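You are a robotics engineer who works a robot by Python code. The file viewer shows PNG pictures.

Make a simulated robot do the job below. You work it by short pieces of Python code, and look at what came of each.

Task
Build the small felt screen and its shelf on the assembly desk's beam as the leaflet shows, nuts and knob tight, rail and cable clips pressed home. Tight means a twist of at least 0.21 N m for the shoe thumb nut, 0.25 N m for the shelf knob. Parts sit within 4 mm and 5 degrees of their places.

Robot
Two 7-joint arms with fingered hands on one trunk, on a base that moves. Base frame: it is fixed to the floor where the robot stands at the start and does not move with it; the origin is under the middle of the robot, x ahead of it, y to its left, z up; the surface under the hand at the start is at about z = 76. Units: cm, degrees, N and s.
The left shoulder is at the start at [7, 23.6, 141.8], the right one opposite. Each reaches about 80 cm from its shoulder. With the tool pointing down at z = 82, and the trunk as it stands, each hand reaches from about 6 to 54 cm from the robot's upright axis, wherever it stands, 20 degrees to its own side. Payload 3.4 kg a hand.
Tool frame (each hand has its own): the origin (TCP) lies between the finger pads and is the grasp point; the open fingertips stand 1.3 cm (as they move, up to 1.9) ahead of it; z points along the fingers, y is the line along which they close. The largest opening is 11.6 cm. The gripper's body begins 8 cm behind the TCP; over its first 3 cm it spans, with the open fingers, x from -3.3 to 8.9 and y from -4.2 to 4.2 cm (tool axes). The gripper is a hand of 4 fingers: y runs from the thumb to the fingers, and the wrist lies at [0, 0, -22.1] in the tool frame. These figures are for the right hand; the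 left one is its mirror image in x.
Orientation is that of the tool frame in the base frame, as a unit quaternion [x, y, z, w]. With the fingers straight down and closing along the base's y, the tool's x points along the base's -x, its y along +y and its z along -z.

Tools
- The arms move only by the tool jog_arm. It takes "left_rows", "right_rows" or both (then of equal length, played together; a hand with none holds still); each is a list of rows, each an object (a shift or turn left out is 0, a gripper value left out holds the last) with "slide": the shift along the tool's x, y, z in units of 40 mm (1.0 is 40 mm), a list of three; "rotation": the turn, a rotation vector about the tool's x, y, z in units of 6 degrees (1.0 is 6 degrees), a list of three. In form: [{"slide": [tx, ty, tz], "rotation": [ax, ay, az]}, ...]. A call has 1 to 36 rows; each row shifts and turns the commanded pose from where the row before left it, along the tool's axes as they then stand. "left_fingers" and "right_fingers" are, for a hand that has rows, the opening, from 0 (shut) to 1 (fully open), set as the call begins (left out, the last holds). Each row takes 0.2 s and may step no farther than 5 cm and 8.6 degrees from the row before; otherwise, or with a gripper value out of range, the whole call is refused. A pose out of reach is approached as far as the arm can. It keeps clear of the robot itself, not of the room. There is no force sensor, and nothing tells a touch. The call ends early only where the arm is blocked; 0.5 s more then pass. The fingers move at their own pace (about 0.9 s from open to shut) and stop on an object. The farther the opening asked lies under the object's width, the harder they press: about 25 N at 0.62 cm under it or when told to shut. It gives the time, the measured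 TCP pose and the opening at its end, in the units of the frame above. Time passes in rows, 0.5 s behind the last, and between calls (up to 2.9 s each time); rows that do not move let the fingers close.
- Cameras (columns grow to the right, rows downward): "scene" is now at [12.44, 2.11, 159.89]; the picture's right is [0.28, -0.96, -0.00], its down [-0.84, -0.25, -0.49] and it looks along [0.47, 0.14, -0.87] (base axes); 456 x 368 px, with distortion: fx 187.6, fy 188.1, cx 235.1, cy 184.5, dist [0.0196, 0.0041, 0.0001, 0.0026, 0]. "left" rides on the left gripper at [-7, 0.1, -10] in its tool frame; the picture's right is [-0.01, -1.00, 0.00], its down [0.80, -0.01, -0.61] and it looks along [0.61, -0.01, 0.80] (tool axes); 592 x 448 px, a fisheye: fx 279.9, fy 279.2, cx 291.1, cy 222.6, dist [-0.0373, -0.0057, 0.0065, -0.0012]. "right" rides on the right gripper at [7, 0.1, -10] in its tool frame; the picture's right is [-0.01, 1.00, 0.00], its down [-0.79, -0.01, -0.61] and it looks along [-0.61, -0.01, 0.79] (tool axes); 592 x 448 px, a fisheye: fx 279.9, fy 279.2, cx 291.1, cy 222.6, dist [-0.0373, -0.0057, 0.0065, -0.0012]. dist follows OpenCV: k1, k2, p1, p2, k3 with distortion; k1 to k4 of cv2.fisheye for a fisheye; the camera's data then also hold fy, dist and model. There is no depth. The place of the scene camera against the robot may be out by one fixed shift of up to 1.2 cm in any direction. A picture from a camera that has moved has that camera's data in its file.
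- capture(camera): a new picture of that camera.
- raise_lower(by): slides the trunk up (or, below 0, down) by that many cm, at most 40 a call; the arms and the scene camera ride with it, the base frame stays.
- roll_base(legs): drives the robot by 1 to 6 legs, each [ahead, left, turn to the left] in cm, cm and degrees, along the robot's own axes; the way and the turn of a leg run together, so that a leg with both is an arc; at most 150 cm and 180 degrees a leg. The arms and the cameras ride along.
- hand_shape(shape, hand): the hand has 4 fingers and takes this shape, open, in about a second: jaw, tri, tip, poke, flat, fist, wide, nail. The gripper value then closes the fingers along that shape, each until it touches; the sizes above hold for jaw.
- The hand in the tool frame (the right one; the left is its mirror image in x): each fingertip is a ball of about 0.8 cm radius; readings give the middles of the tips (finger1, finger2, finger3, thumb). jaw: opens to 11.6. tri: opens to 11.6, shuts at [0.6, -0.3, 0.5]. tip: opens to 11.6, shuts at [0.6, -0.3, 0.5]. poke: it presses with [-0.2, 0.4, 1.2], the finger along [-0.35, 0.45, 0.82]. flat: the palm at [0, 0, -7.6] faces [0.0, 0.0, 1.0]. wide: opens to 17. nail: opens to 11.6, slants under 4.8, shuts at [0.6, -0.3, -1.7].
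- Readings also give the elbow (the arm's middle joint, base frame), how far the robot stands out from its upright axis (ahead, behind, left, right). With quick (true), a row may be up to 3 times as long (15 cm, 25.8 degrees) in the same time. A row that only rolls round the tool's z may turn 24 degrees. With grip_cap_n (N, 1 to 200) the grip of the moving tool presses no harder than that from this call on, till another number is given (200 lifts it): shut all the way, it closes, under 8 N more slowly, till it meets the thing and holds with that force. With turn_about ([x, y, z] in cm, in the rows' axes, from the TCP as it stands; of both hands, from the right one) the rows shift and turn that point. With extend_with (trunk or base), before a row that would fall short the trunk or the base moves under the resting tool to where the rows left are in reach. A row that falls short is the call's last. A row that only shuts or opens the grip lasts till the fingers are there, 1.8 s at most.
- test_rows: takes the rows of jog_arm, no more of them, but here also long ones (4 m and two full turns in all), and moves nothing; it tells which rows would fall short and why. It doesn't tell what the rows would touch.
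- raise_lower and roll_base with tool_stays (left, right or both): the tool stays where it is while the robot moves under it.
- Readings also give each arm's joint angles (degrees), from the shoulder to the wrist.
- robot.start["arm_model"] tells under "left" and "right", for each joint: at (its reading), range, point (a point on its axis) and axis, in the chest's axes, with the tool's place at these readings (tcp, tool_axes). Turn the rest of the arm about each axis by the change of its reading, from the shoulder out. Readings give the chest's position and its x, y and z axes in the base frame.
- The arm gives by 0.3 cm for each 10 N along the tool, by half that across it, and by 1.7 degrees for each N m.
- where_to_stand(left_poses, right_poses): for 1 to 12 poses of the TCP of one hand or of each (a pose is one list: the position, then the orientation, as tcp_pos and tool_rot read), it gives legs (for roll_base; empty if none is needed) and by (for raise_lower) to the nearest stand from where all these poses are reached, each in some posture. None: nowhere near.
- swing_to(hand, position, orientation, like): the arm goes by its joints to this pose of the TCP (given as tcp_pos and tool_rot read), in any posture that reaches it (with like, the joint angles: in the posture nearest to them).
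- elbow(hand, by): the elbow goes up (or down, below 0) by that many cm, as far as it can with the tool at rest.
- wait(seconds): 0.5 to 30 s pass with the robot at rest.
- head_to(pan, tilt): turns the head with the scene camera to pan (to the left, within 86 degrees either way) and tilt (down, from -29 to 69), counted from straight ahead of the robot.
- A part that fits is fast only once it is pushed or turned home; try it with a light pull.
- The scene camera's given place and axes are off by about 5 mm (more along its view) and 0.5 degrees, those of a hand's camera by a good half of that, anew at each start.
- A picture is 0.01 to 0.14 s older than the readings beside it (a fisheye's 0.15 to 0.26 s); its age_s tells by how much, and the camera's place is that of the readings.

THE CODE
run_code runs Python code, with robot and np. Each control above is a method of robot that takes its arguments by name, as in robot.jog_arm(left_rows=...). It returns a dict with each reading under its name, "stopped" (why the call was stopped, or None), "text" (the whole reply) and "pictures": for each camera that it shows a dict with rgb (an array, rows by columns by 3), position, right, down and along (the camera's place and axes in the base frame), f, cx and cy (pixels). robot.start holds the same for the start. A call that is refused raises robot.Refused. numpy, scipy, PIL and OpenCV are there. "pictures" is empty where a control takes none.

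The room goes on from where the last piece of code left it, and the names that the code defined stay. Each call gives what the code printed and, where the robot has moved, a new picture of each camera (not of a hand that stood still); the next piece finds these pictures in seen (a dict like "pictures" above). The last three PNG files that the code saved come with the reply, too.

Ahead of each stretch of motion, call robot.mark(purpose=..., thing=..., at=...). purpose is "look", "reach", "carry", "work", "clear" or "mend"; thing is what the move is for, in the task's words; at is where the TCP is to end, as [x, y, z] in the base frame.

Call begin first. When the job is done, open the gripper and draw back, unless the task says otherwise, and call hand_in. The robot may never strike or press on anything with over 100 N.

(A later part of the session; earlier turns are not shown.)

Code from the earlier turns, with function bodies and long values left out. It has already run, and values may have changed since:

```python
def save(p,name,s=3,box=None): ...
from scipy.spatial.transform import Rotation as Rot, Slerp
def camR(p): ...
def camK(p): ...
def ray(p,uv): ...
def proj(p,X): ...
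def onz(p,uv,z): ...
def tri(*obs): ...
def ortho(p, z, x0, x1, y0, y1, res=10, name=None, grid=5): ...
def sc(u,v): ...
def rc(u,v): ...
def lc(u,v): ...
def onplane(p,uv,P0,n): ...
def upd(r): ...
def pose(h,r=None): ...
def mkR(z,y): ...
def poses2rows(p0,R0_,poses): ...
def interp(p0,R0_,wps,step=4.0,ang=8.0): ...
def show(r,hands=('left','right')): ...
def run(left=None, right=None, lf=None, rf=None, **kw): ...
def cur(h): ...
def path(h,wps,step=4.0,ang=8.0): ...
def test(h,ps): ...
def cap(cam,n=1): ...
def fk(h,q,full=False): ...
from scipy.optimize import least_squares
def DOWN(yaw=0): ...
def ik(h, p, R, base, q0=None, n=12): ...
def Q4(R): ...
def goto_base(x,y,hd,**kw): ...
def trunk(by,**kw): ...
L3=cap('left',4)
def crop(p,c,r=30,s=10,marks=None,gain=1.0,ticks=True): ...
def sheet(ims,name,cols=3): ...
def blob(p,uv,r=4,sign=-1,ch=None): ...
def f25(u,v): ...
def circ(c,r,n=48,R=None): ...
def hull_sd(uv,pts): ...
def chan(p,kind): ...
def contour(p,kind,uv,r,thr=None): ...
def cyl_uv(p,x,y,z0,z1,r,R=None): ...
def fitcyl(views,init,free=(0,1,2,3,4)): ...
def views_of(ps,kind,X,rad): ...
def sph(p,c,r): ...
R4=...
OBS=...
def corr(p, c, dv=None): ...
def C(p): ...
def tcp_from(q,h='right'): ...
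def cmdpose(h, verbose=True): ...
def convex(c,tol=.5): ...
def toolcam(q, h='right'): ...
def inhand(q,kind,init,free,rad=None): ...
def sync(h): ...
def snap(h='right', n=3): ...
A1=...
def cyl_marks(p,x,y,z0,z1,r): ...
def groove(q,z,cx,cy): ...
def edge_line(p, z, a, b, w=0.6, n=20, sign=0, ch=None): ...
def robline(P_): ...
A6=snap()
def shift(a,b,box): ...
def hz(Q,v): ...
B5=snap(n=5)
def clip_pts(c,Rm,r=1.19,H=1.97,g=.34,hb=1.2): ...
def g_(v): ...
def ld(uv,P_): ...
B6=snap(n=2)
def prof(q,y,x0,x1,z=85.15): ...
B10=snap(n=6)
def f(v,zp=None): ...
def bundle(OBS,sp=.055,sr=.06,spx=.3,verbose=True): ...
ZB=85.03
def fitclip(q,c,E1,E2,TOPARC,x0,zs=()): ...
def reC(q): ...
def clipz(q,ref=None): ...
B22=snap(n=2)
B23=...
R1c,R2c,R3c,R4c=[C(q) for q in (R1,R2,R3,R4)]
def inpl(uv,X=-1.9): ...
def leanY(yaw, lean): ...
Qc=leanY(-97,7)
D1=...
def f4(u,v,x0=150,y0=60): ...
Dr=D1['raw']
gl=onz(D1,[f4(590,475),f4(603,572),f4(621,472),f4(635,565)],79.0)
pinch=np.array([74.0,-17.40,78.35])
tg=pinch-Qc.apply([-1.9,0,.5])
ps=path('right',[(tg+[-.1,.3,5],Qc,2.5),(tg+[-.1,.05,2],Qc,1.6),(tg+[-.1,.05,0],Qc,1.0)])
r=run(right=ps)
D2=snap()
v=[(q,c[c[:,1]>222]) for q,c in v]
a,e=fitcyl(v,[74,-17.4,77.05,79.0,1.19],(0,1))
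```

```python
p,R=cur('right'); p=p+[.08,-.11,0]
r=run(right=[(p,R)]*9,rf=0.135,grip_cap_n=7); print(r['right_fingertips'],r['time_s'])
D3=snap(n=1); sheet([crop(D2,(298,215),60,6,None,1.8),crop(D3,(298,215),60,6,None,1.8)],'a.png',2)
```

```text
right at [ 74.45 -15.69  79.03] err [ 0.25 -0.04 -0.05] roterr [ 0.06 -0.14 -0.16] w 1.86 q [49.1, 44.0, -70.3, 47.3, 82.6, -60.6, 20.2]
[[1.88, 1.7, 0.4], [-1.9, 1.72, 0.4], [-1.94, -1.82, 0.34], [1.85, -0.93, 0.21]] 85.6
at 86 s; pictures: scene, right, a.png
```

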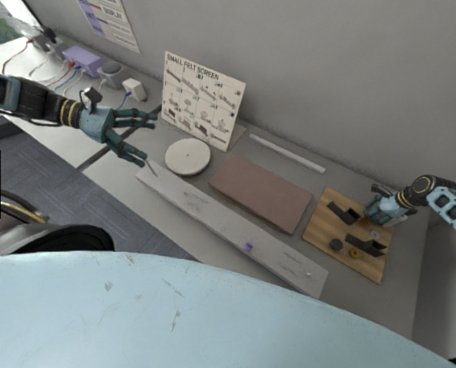

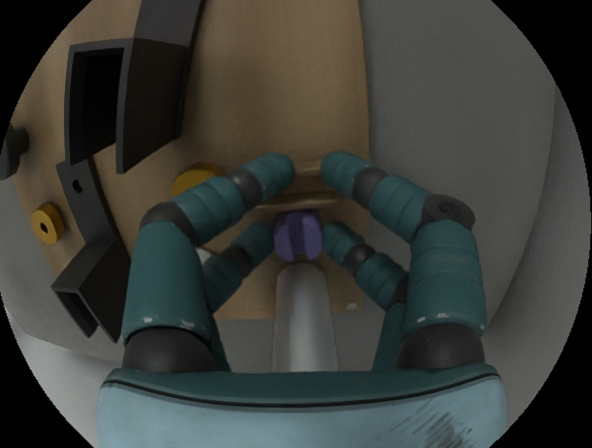

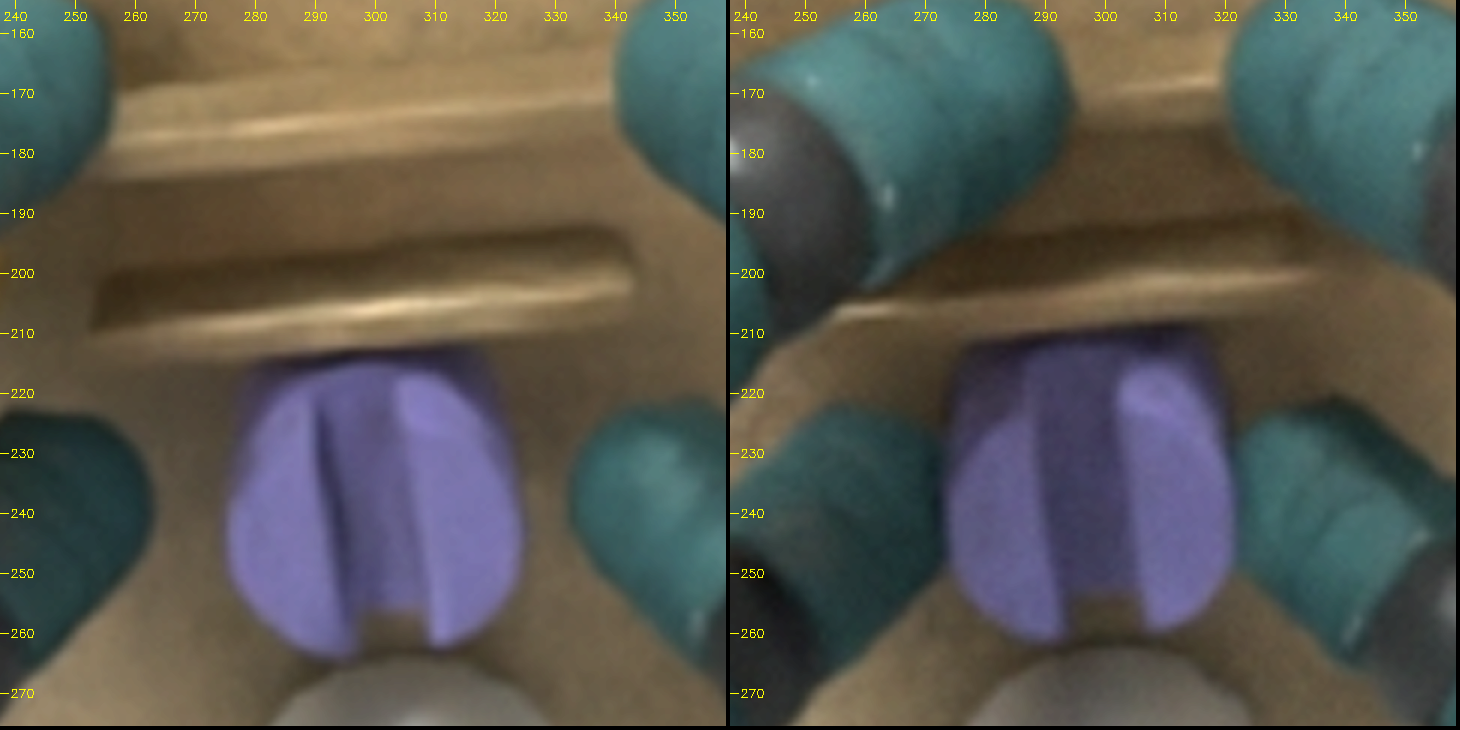

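```python
pin2=np.array([38.1,27.33,85.95])
robot.mark(purpose='carry',thing='cable clip',at=[38.3,29.1,87])
p,R=cur('right')
r=run(right=path('right',[(p+[0,.1,1.6],R,.8),(p+[-.3,1.2,9.5],R,3)])); print(r['right_fingertips'])
D4=snap(n=2)
a,e,im=inhand(D4['raw'],'purple',[1.9,0,-1.8,.15,1.19],(0,1)); sheet([crop(D4,(298,233),40,8,None,1.6)],'a.png',1)
Qp=leanY(-99.5,7)
ps=path('right',[([58,6,92],Qp,4.5),([38.6,26.6,90.2],Qp,4)]); test('right',ps+interp(*ps[-1],[([38.4,29.1,86.5],Qp)]))
```

```text
right at [ 73.9  -14.46  88.69] err [-0.   -0.01  0.11] roterr [-0.02 -0.05 -0.07] w 1.78 q [54.9, 56.2, -70.4, 69.7, 81.7, -70.0, 32.2]
[[1.86, 0.9, 0.07], [-1.9, 1.72, 0.4], [-1.94, -1.82, 0.34], [1.85, -0.93, 0.21]]
16 every row is in reach
at 87 s; pictures: scene, right, a.png
```

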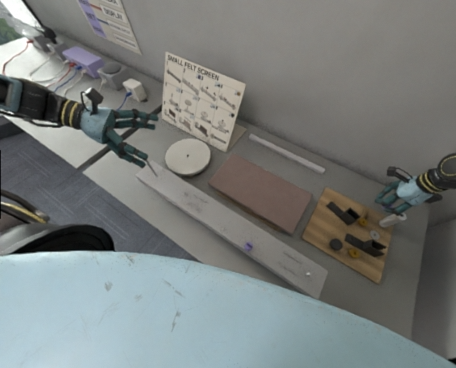

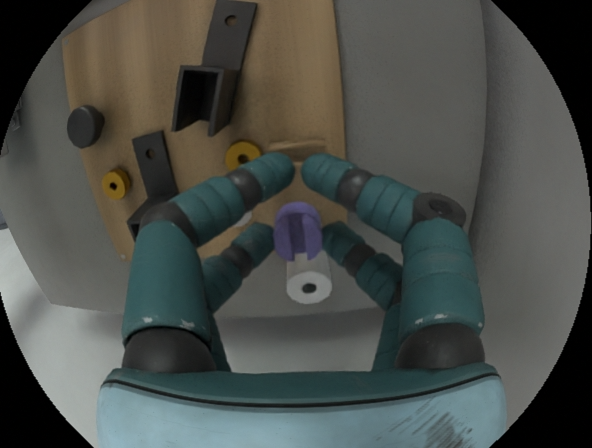

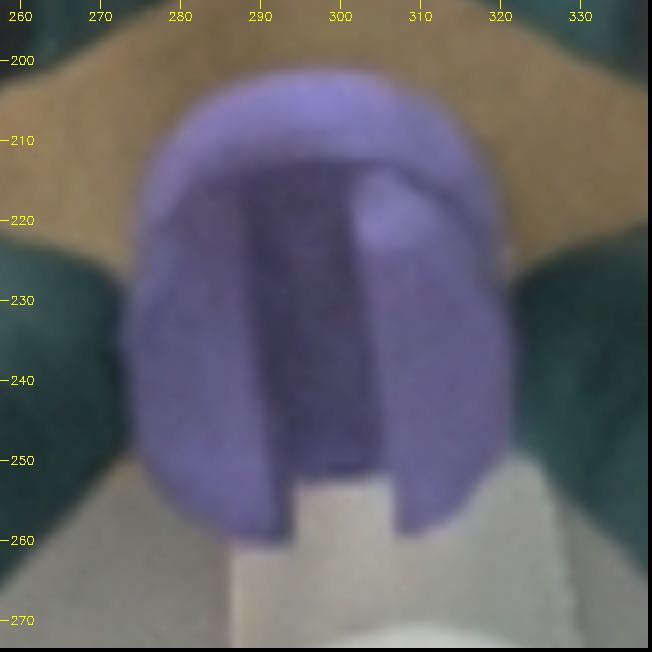

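```python
ps=path('right',[([58,4,92],Qp,4.5),([40,23,91],Qp,4.5),([38.4,25.6,89.6],Qp,2)])
r=run(right=ps); print(r['right_fingertips'])
D5=snap(n=4); print(D5['tcp'])
u=proj(D5,pin2); print(u)
sheet([crop(D5,u,20,14,[cyl_marks(D5,*pin2[:2],ZB,85.95,.35)],1.5),crop(D5,(298,233),40,7,None,1.6),crop(D5,proj(D5,[37.8,17.3,86]),40,7,None,1.6)],'a.png',3)
```

```text
right at [38.4  25.61 89.81] err [0.   0.01 0.21] roterr [ 0.    0.09 -0.  ] w 1.77 q [48.6, 7.1, -89.6, 105.1, 45.3, -89.4, 120.0]
[[1.86, 0.9, 0.07], [-1.9, 1.72, 0.4], [-1.94, -1.82, 0.34], [1.85, -0.93, 0.21]]
[38.4  25.61 89.67]
[285.78 151.03]
at 91 s; pictures: scene, right, a.png
```

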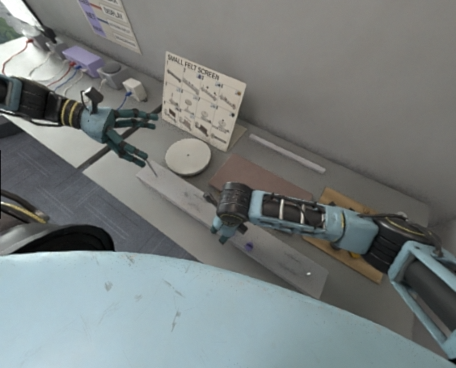

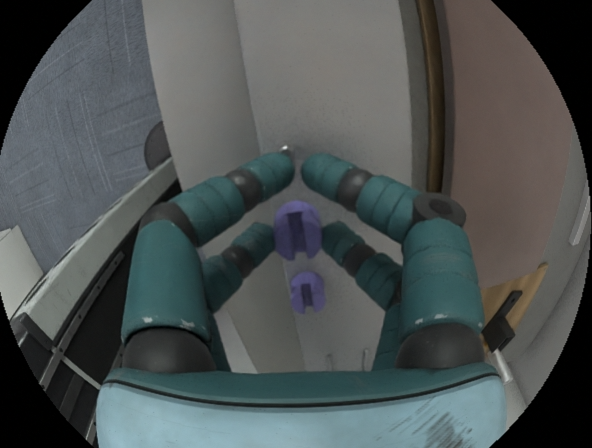

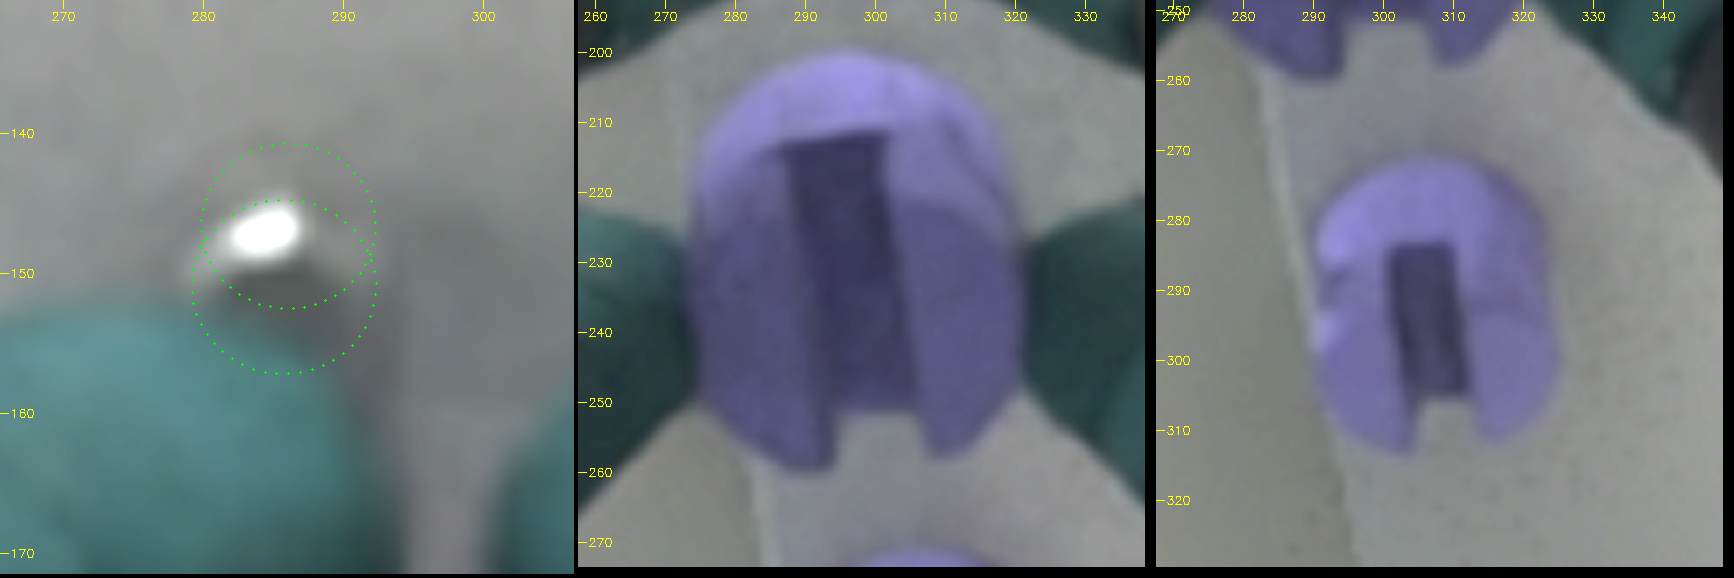

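```python
rel0=D2['R'].inv().apply(np.array([73.96,-17.44,77.05])-D2['tcp']); z0=(D5['tcp']+D5['R'].apply(rel0)); print('as on the tray',z0)
c=convex(contour(D5,'purple',(297,230),38,0.06)); c=c[(c[:,1]<222)|(c[:,1]>251)]
for dz in (0,-.1,-.2):
    a,e=fitcyl([(D5,c)],[z0[0],z0[1],z0[2]+dz,z0[2]+dz+1.95,1.19],(0,1)); print(dz,a,e)
af,e=fitcyl([(D5,c)],[z0[0],z0[1],z0[2],z0[2]+1.95,1.19],(0,1,2,3)); print('free',af,e)
c1=convex(contour(D5,'purple',(307,292),27,0.06)); print('clip1',fitcyl([(D5,c1)],[37.8,17.3,85.0,86.95,1.19],(0,1)))
v=[(q,convex(c)) for q,c in views_of([B22,B23],'purple',[37.74,17.4,86],1.5)]; print('clip1 all',fitcyl(v+[(D5,c1)],[37.8,17.3,85.0,86.95,1.19],(0,1,2,3)))
gl=onz(D5,[[288.7,226],[294,258],[302.5,223],[307.2,256]],z0[2]+1.9); print('groove yaw',[np.degrees(np.arctan2((d[0]),-d[1])) for d in (gl[1]-gl[0],gl[3]-gl[2])])
print('pin2',onz(D5,(285.5,151.8),85.95))
sheet([crop(D5,(298,233),40,9,[c,(cyl_uv(D5,*af),(0,255,0))],1.6)],'a.png',1)
```

```text
as on the tray [38.17 23.68 87.63]
0 [38.09 23.99 87.63 89.58  1.19] 0.2627525520798848
-0.1 [38.08 23.94 87.53 89.48  1.19] 0.30160412860760233
-0.2 [38.07 23.89 87.43 89.38  1.19] 0.473223198315371
free [38.09 24.   87.64 89.57  1.19] 0.25132995272934333
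clip1 (array([37.69, 17.03, 85.  , 86.95,  1.19]), np.float64(0.508067243108656))
clip1 all (array([37.71, 17.26, 85.1 , 87.  ,  1.19]), np.float64(0.9514682661161532))
groove yaw [np.float64(-2.459080061541764), np.float64(-2.0011732517147243)]
pin2 [38.08 27.29 85.95]
at 91 s; pictures: a.png
```

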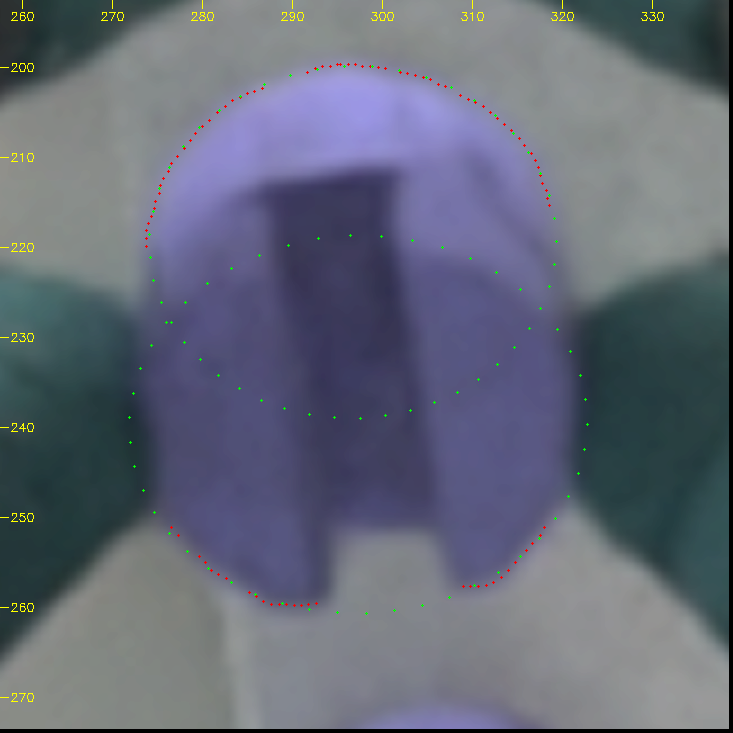

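```python
p,R=cur('right'); x,y=p[0]-.01,p[1]+3.33
r=run(right=path('right',[([x,y,88.6],Qp,1.2),([x,y,88.3],Qp,.3),([x,y,87.35],Qp,.22)])); print(r['right_fingertips'])
D6=snap(n=2); print(D6['tcp'],shift(D5,D6,(280,205,316,262)))
sheet([crop(D5,(298,233),45,7,None,1.6),crop(D6,(298,233),45,7,[cyl_marks(D6,38.08,27.31,85.3,87.25,1.19)],1.6)],'a.png',2)
```

```text
right at [38.52 28.9  87.44] err [ 0.13 -0.03  0.09] roterr [ 0.    0.09 -0.  ] w 1.77 q [47.2, 0.4, -90.3, 94.2, 44.0, -86.0, 117.4]
[[1.86, 0.9, 0.07], [-1.9, 1.72, 0.4], [-1.94, -1.82, 0.34], [1.85, -0.93, 0.21]]
[38.44 28.95 87.42] (array([-0.08,  0.  ]), np.float32(0.91))
at 93 s; pictures: scene, right, a.png
```

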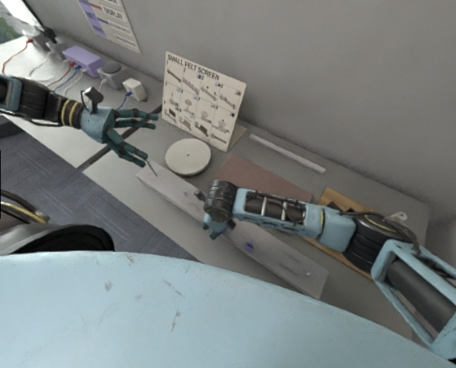

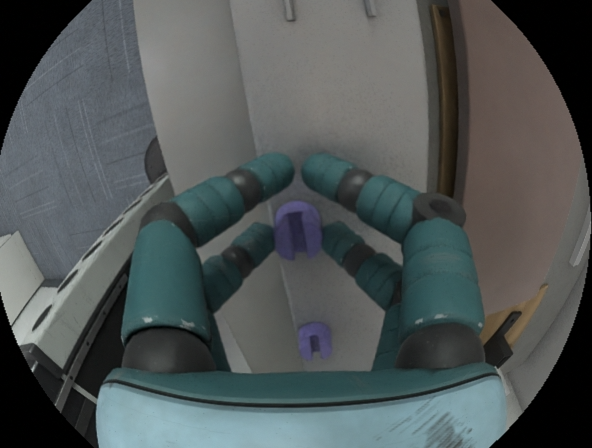

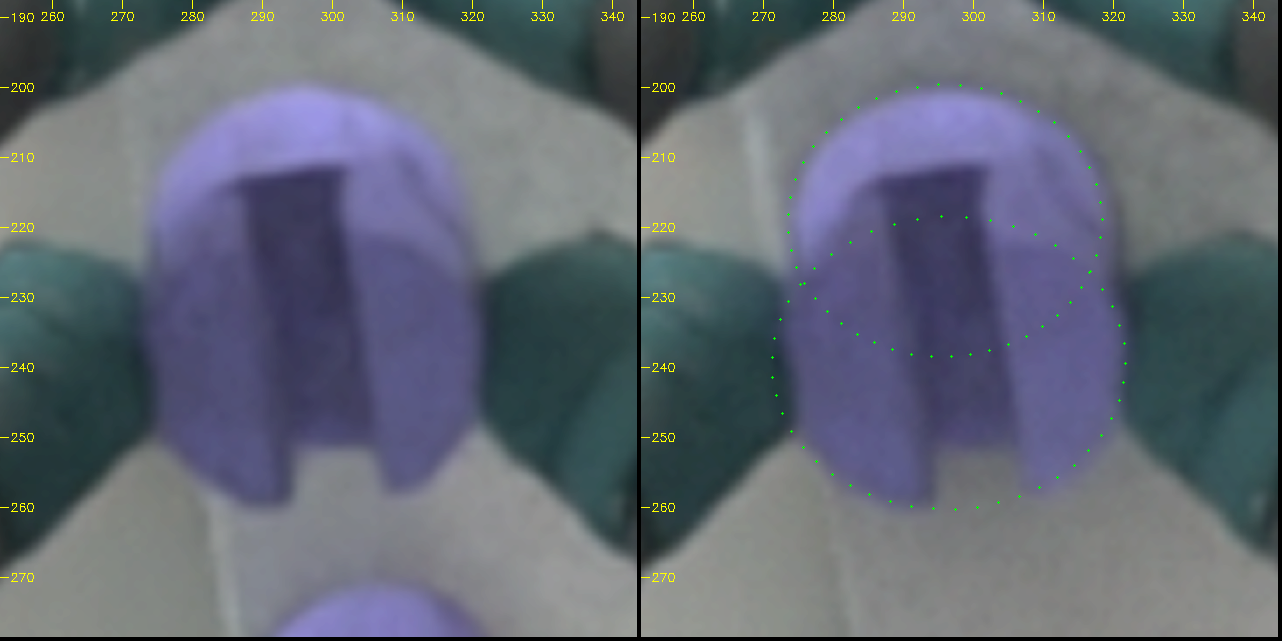

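```python
robot.mark(purpose='work',thing='cable clip',at=[x,y,87.0])
p,R=cur('right')
r=run(right=[(p,R)]*3+path('right',[([x,y,86.2],Qp,.25)]),rf=0.135,grip_cap_n=22); print(r['right_fingertips'])
D7=snap(n=2); print(D7['tcp'],'clip2',shift(D6,D7,(282,235,316,262)),'clip1',shift(D6,D7,(296,320,334,362)))
sheet([crop(D6,(298,233),45,7,None,1.6),crop(D7,(298,233),45,7,[cyl_marks(D7,38.08,27.31,85.03,86.98,1.19)],1.6)],'a.png',2)
```

```text
right at [38.45 28.84 86.65] err [ 0.06 -0.09  0.45] roterr [-0.19 -0.23  0.14] w 1.55 q [46.6, 0.2, -90.9, 93.0, 43.2, -85.2, 116.9]
[[1.9, 1.56, 0.62], [-1.87, 1.67, 0.59], [-1.85, -1.71, 0.48], [1.89, -1.6, 0.43]]
[38.47 28.93 86.66] clip2 (array([0.29, 6.68]), np.float32(0.71)) clip1 (array([0.86, 9.64]), np.float32(0.83))
at 96 s; pictures: scene, right, a.png
```

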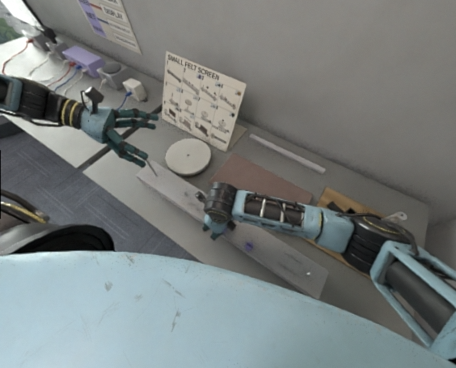

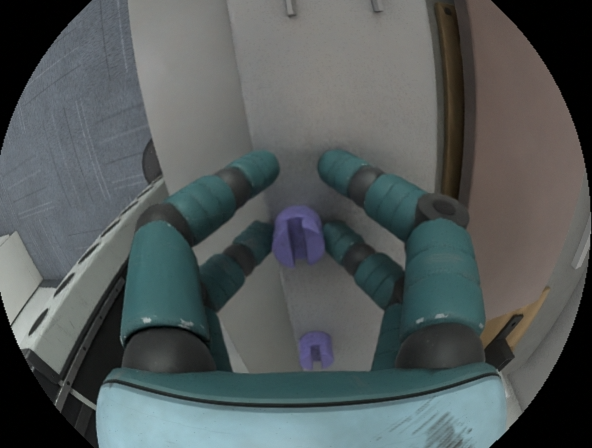

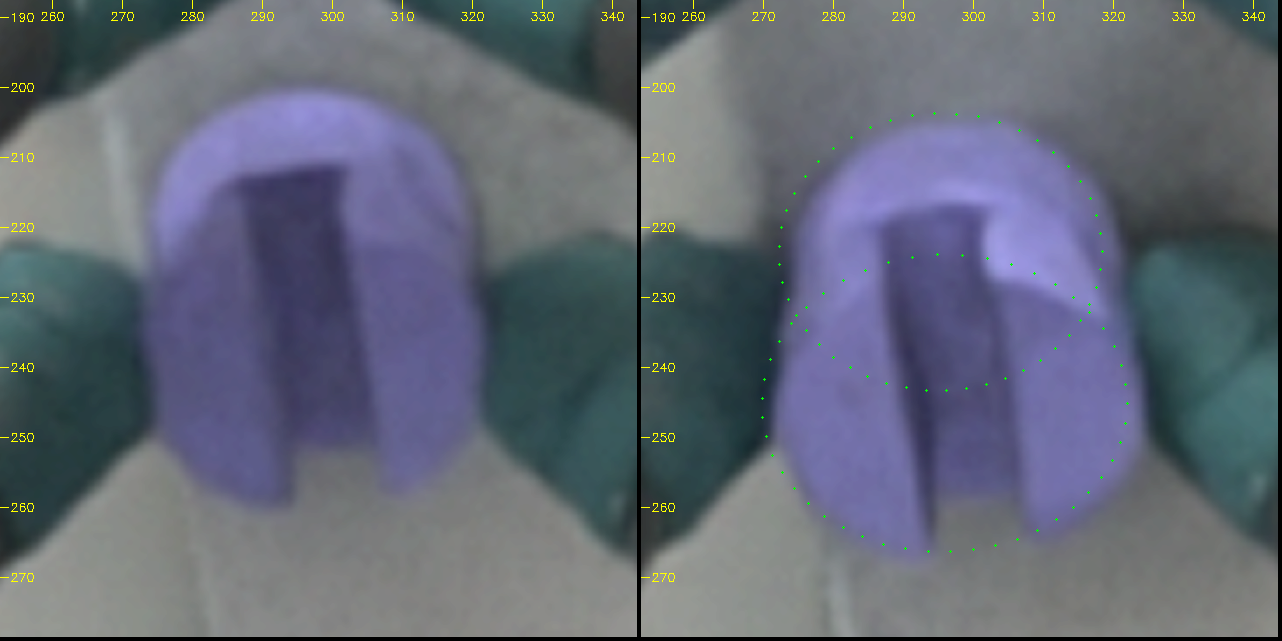

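```python
r=run(right=path('right',[([x,y,86.92],Qp,.25)])); print(r['right_fingertips'])
D8=snap(n=3); print(D8['tcp'],'clip2',shift(D7,D8,(282,240,316,270)),'clip1',shift(D7,D8,(298,328,336,368)),'f3',shift(D7,D8,(235,215,268,262)),'f2',shift(D7,D8,(328,215,360,262)))
sheet([crop(D7,(298,233),45,7,None,1.6),crop(D8,(298,233),45,7,[cyl_marks(D8,38.08,27.31,85.03,86.98,1.19)],1.6)],'a.png',2)
```

```text
right at [38.44 28.81 86.85] err [ 0.05 -0.12 -0.07] roterr [ 0.08  0.01 -0.01] w 1.47 q [46.6, 0.5, -90.6, 93.7, 43.3, -85.3, 117.2]
[[1.9, 1.56, 0.62], [-1.87, 1.67, 0.59], [-1.85, -1.71, 0.48], [1.89, -1.6, 0.43]]
[38.41 28.9  86.9 ] clip2 (array([ 0.44, -2.29]), np.float32(0.95)) clip1 (array([ 0.07, -2.26]), np.float32(0.92)) f3 (array([ 0.37, -0.01]), np.float32(0.99)) f2 (array([-0.57, -0.68]), np.float32(0.94))
at 97 s; pictures: scene, a.png
```

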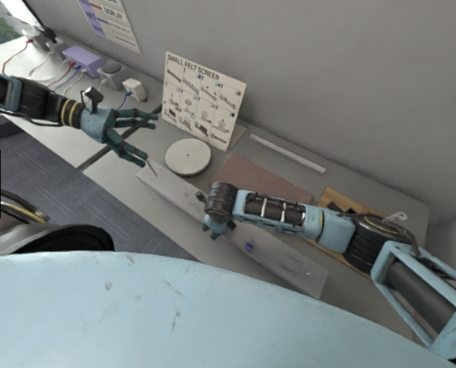

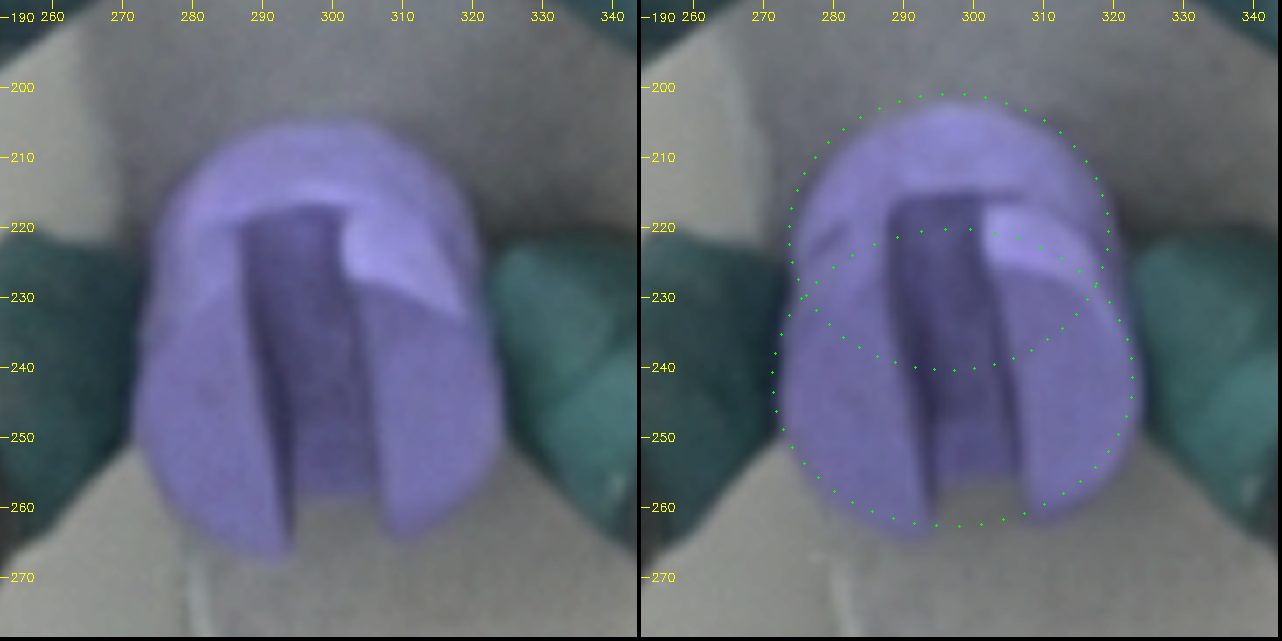

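```python
p,R=cur('right')
r=run(right=[(p,R)]*7,rf=0.3,grip_cap_n=200); print(r['right_fingertips'],r['time_s'])
ft=np.array(r['right_fingertips'])
if ft[2,1]<-2.25 and ft[1,1]>2.25:
    r=run(right=path('right',[([x,y,89.6],Qp,1.0)]))
    p,R=cur('right')
    r=run(right=[(p+[0,.1,0],R)]*4,rf=0.0); print(r['right_fingertips'])
    D9=snap(n=2); print(D9['tcp'],'tips',D9['tcp']+D9['R'].apply(np.array(r['right_fingertips'])[1:3]))
    sheet([crop(D9,(298,225),55,7,[cyl_marks(D9,38.08,27.31,85.03,86.98,1.19)],1.6)],'a.png',1)
```

```text
right at [38.56 28.97 86.94] err [0.17 0.04 0.02] roterr [-0.01 -0.07 -0.01] w 3.41 q [46.7, 0.5, -90.5, 93.7, 43.4, -85.5, 117.1]
[[2.0, 2.48, 0.6], [-1.95, 2.48, 0.38], [-1.89, -2.53, 0.38], [1.85, -2.56, 0.56]] 98.8
right at [38.29 28.84 89.53] err [-0.1  -0.09 -0.07] roterr [-0.01 -0.07 -0.01] w 3.41 q [48.9, 0.4, -89.1, 97.1, 45.6, -88.8, 118.7]
right at [38.3  28.96 89.76] err [-0.09 -0.07  0.16] roterr [-0.01 -0.07 -0.01] w 0.02 q [48.9, 0.2, -89.1, 96.9, 45.7, -88.8, 118.6]
[[1.97, 0.89, 0.41], [-1.9, 1.08, 0.31], [-1.94, -0.9, 0.41], [1.88, -0.49, 0.53]]
[38.37 29.02 89.69] tips [[39.13 27.02 89.15]
 [37.17 27.32 89.04]]
at 101 s; pictures: scene, right, a.png
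```

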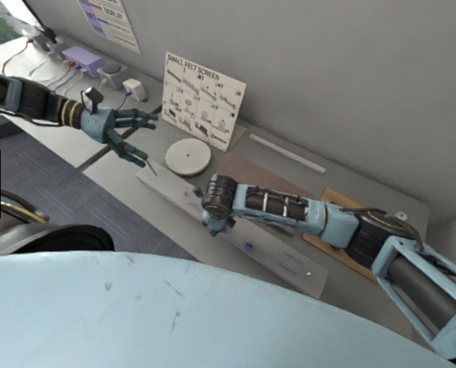

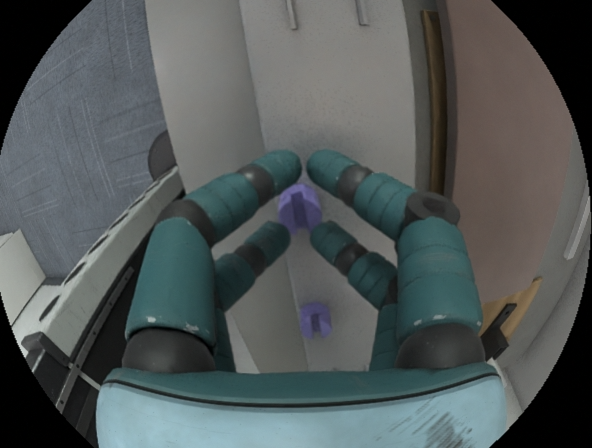

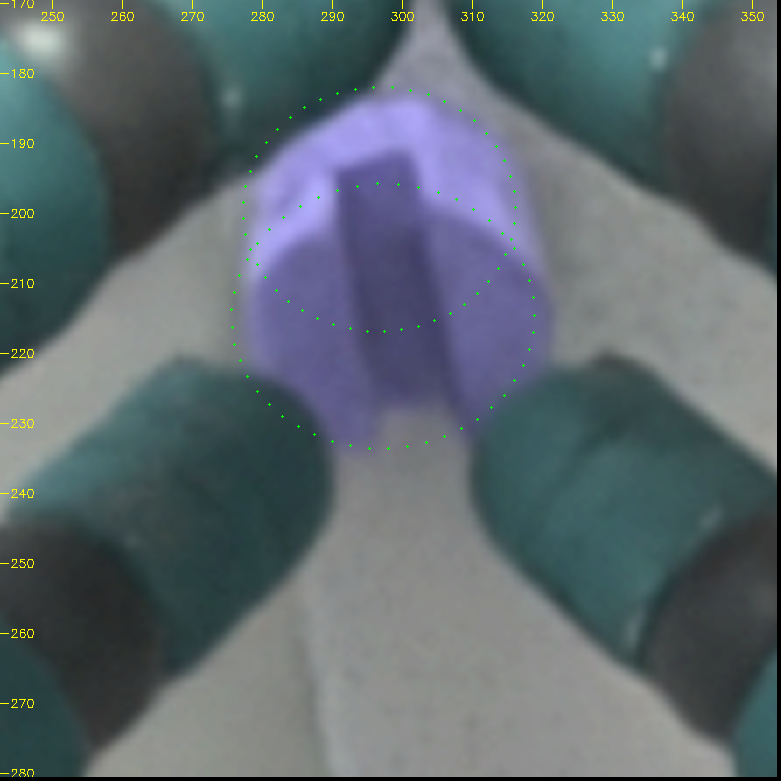

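```python
p,R=cur('right'); p=p+[.03,.1,0]
r=run(right=[(p,R)]+interp(p,R,[([p[0],p[1],88.7],R,.5),([p[0],p[1],87.3],R,.3)])); print(r['right_fingertips'])
D10=snap(n=2); print(D10['tcp'])
sheet([crop(D10,(298,225),55,7,[cyl_marks(D10,38.15,27.31,85.03,86.98,1.19)],1.6)],'a.png',1)
```

```text
right at [38.34 29.21 88.49] err [-0.08  0.08  1.19] roterr [-0.66 -0.02  0.15] w 0.02 q [48.0, -0.8, -89.7, 93.6, 45.0, -87.5, 117.3]
[[1.87, 0.59, 0.5], [-1.89, 0.75, 0.24], [-1.91, -0.32, 0.26], [1.91, -0.33, 0.41]]
[38.43 29.27 88.49]
at 104 s; pictures: scene, right, a.png
```

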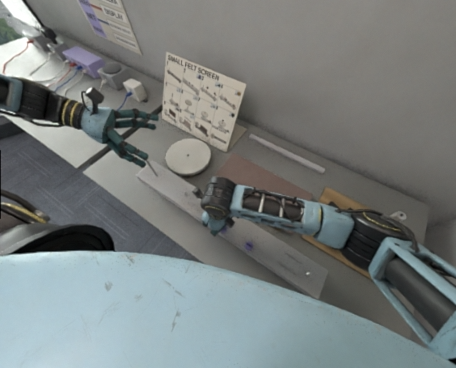

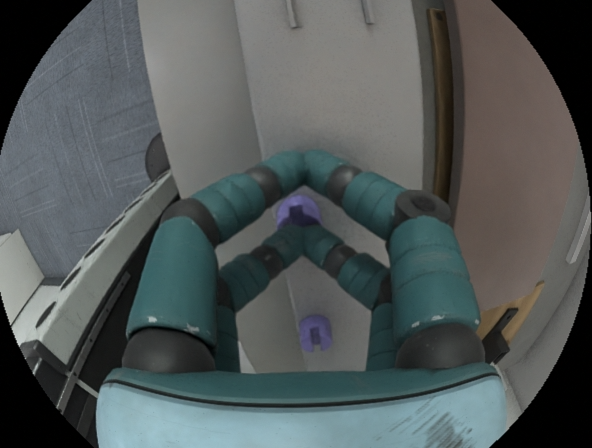

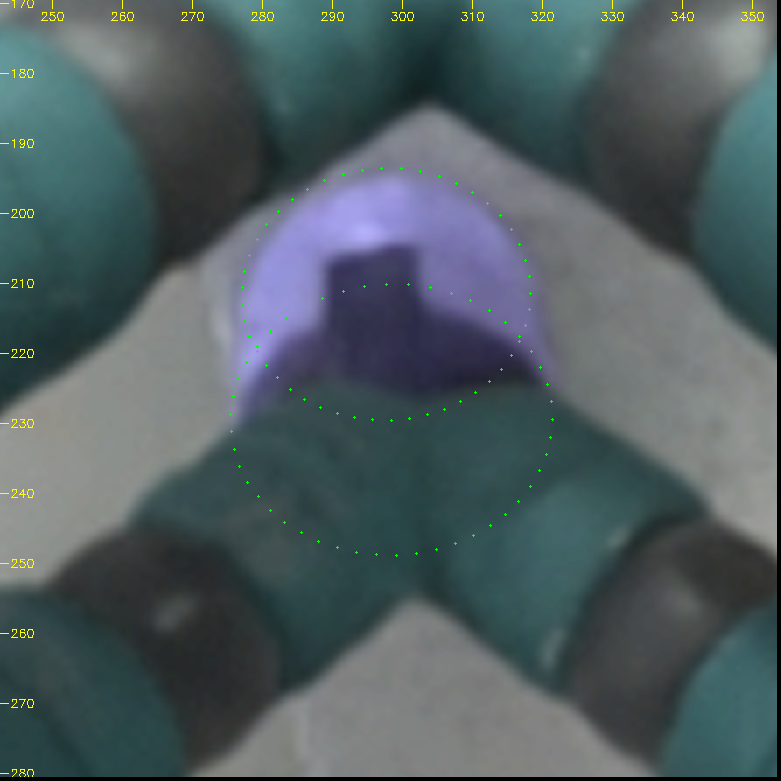

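```python
robot.mark(purpose='clear',thing='cable clip',at=[39,25,93])
p,R=cur('right')
r=run(right=path('right',[([p[0],p[1],89.5],R,.8),([39.2,25,93],DOWN(-100),2.5)]))
D11=snap(n=3); print(D11['tcp'])
vv={}
for nm,X in (('c1',[37.75,17.3,86]),('c2',[38.12,27.3,86])):
    vv[nm]=[(q,convex(c)) for q,c in views_of([D11],'purple',X,1.4)]
    print(nm,fitcyl(vv[nm],[X[0],X[1],85.03,86.98,1.19],(0,1)),fitcyl(vv[nm],[X[0],X[1],85.03,86.98,1.19],(0,1,2,3)))
save(D11,'a.png',3,(200,20,400,300))
```

```text
right at [39.32 25.05 93.02] err [0.12 0.05 0.02] roterr [0.34 0.13 0.18] w 0.02 q [52.1, 3.3, -85.6, 103.0, 53.0, -99.0, 119.7]
[39.23 25.03 93.  ]
c1 (array([38.4 , 18.09, 85.03, 86.98,  1.19]), np.float64(14.70542916821242)) (array([       39.04,        24.22, -33824896.4 ,        94.55,         1.19]), np.float64(4.531805242661997))
c2 (array([38.12, 27.18, 85.03, 86.98,  1.19]), np.float64(0.32292643696100015)) (array([38.14, 27.22, 85.2 , 87.1 ,  1.19]), np.float64(0.3085310914014106))
at 105 s; pictures: scene, right, a.png
```

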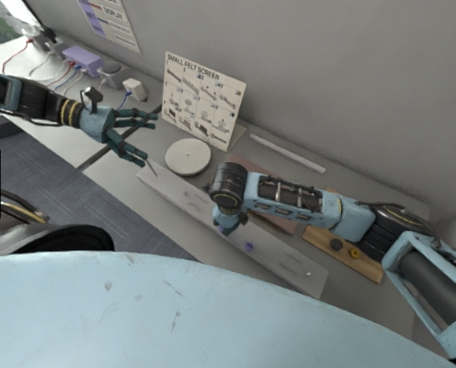

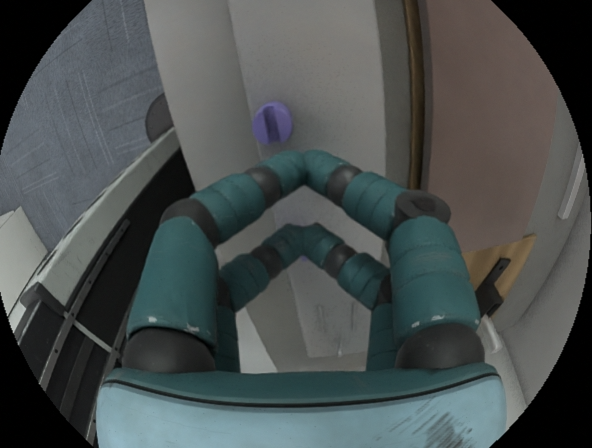

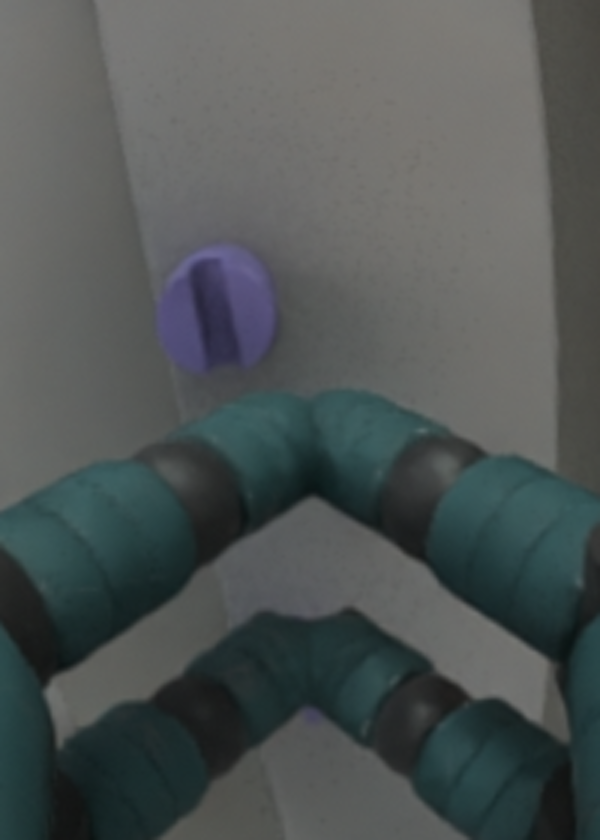

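```python
sheet([crop(D2,(130,90),90,5,None,2.6),crop(D1,(215,68),72,6,None,2.6)],'a.png',2)
sheet([crop(D2,(92,245),100,5,None,2.6),crop(C(R4),(318,304),60,8,None,2.4)],'b.png',2)
```

```text
at 105 s; pictures: a.png
```

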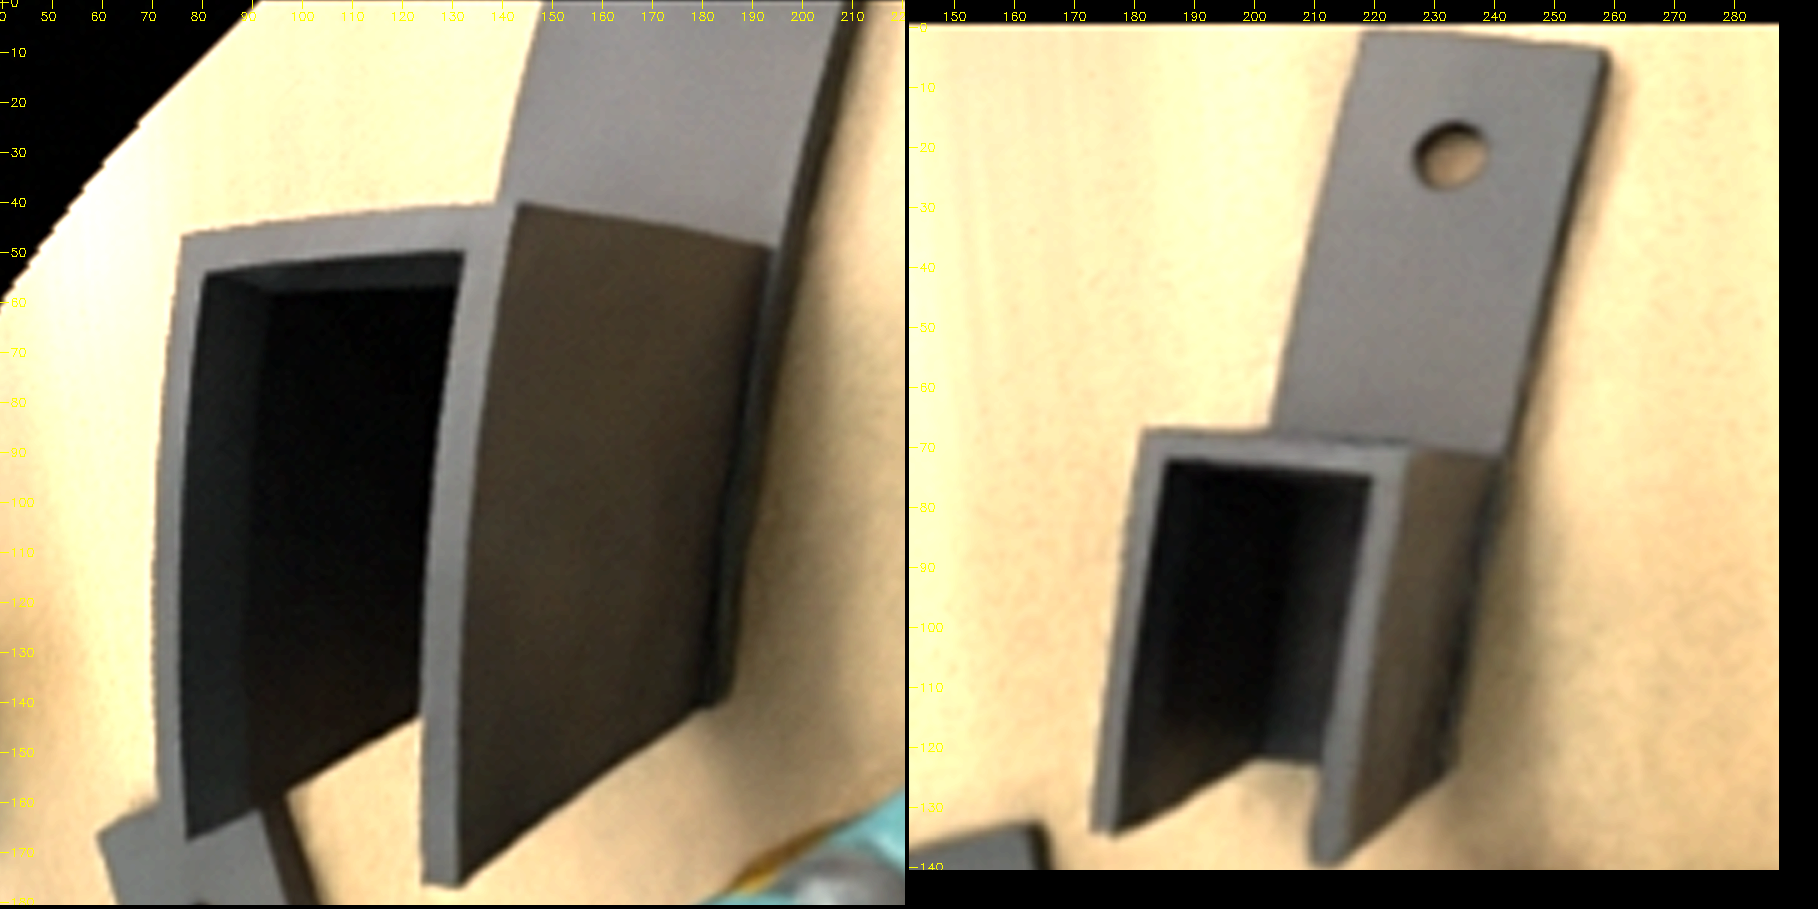

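```python
ZT=77.03
def shoe_named(d):
    W,L1,L2,L3,H,t,w=d; h=W/2
    return {'hole':(0,0,t),'tabL':(L1,h,t),'tabR':(L1,-h,t),'tabLb':(L1,h,0),'tabRb':(L1,-h,0),'tbL':(-L2,h,H),'tbR':(-L2,-h,H),'ibL':(-L2-w,h-w,H),'ibR':(-L2-w,-h+w,H),
     'toL':(-L3,h,H),'toR':(-L3,-h,H),'tiL':(-L3,h-w,H),'tiR':(-L3,-h+w,H),'boR':(-L3,-h,0),'boL':(-L3,h,0),'jR':(-L2,-h,t),'jL':(-L2,h,t)}
def shoe_w(P_,d,names,R=None):
    N=shoe_named(d); R=R or Rot.from_euler('z',P_[3],degrees=True); return np.array(P_[:3])+R.apply([N[n] for n in names])
o2=[(D2,{'tbL':(76,47),'tbR':(143.3,40),'ibL':(80.5,54.5),'ibR':(132.5,49.7),'toR':(132,177),'tiR':(124,176),'tiL':(77,167.5),'boR':(185.5,139.5),'jR':(193.5,49)}),
 (D1,{'tabL':(218,.5),'tabR':(257.5,3.7),'hole':(232.7,21.5),'tbL':(181.3,67),'tbR':(226,69.5),'ibL':(185,72.3),'ibR':(219.3,75),'toL':(172.8,134),'tiL':(176.7,135),'tiR':(209.6,139),'toR':(214,140),'boR':(233.3,123.5),'jR':(240.5,71.7)}),
 (R3c,{'hole':(257.6,226.1),'tbR':(214,245),'tabR':(263.5,240.7),'boL':(200.5,180.5)})]
o1=[(R3c,{'hole':(184.9,139.6),'tbR':(131.5,164.7),'toL':(94.7,133),'toR':(96,158.3),'tabLb':(204,127),'tabR':(199,156.3)}),
 (R4c,{'hole':(320,270),'tbR':(334,335),'tbL':(301.3,335.5),'tabLb':(302.3,252),'tabRb':(339.3,252)}),(D1,{'hole':(151.5,155.7),'tabL':(132.5,141)})]
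def f(v):
    out=[]
    for P_,o in (([v[0],v[1],ZT,v[2]],o1),([v[3],v[4],ZT,v[5]],o2)):
        for q,pk in o: out.append((proj(q,shoe_w(P_,v[6:],list(pk)))-np.array(list(pk.values()))).ravel())
    return np.concatenate(out)
o=least_squares(f,[61.4,-12.8,88,70.7,-3.3,70,3,1.9,3.9,8.3,5.3,.5,.35],loss='soft_l1',f_scale=.7); print(o.x,np.sqrt(np.mean(o.fun**2)))
SD=o.x[6:]; SH1=[o.x[0],o.x[1],ZT,o.x[2]]; SH2=[o.x[3],o.x[4],ZT,o.x[5]]
B6c,B5c,B10c,A1c,A6c=[reC(q) for q in (B6,B5,B10,A1,A6)]
print('studR tip',tri((R1c,(466.2,133.8)),(R4c,(9.3,244.0)),(B10c,(80.3,252.8)),(A1c,(290.6,299.6)),(B6c,(65.5,244.3))))
print('studL tip',tri((B6c,(581,254.8)),(B5c,(581.7,231.3)),(L3,f25(812,611))))
ims=[np.clip(ortho(q,85.3,35,47,y0,y0+14,45,None,1)*g,0,255).astype(np.uint8) for q,y0,g in ((R1c,-5,1.3),(A1c,-5,1.6),(L3,36,1.4),(B5c,36,1.3))]
sheet(ims,'a.png',2)
```

```text
[ 61.4  -12.73  88.42  70.65  -3.36  69.59   2.92   1.72   4.03   8.46   5.26   0.63   0.32] 0.8999443089058551
studR tip (array([40.05, -1.35, 87.37]), [[0.0, -0.1], [-0.5, -2.5], [1.1, -1.6], [1.4, 2.5], [-0.8, 0.1]])
studL tip (array([41.73, 46.15, 87.41]), [[0.4, 1.3], [-0.6, -0.9], [0.1, 0.1]])
at 105 s; pictures: a.png
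```

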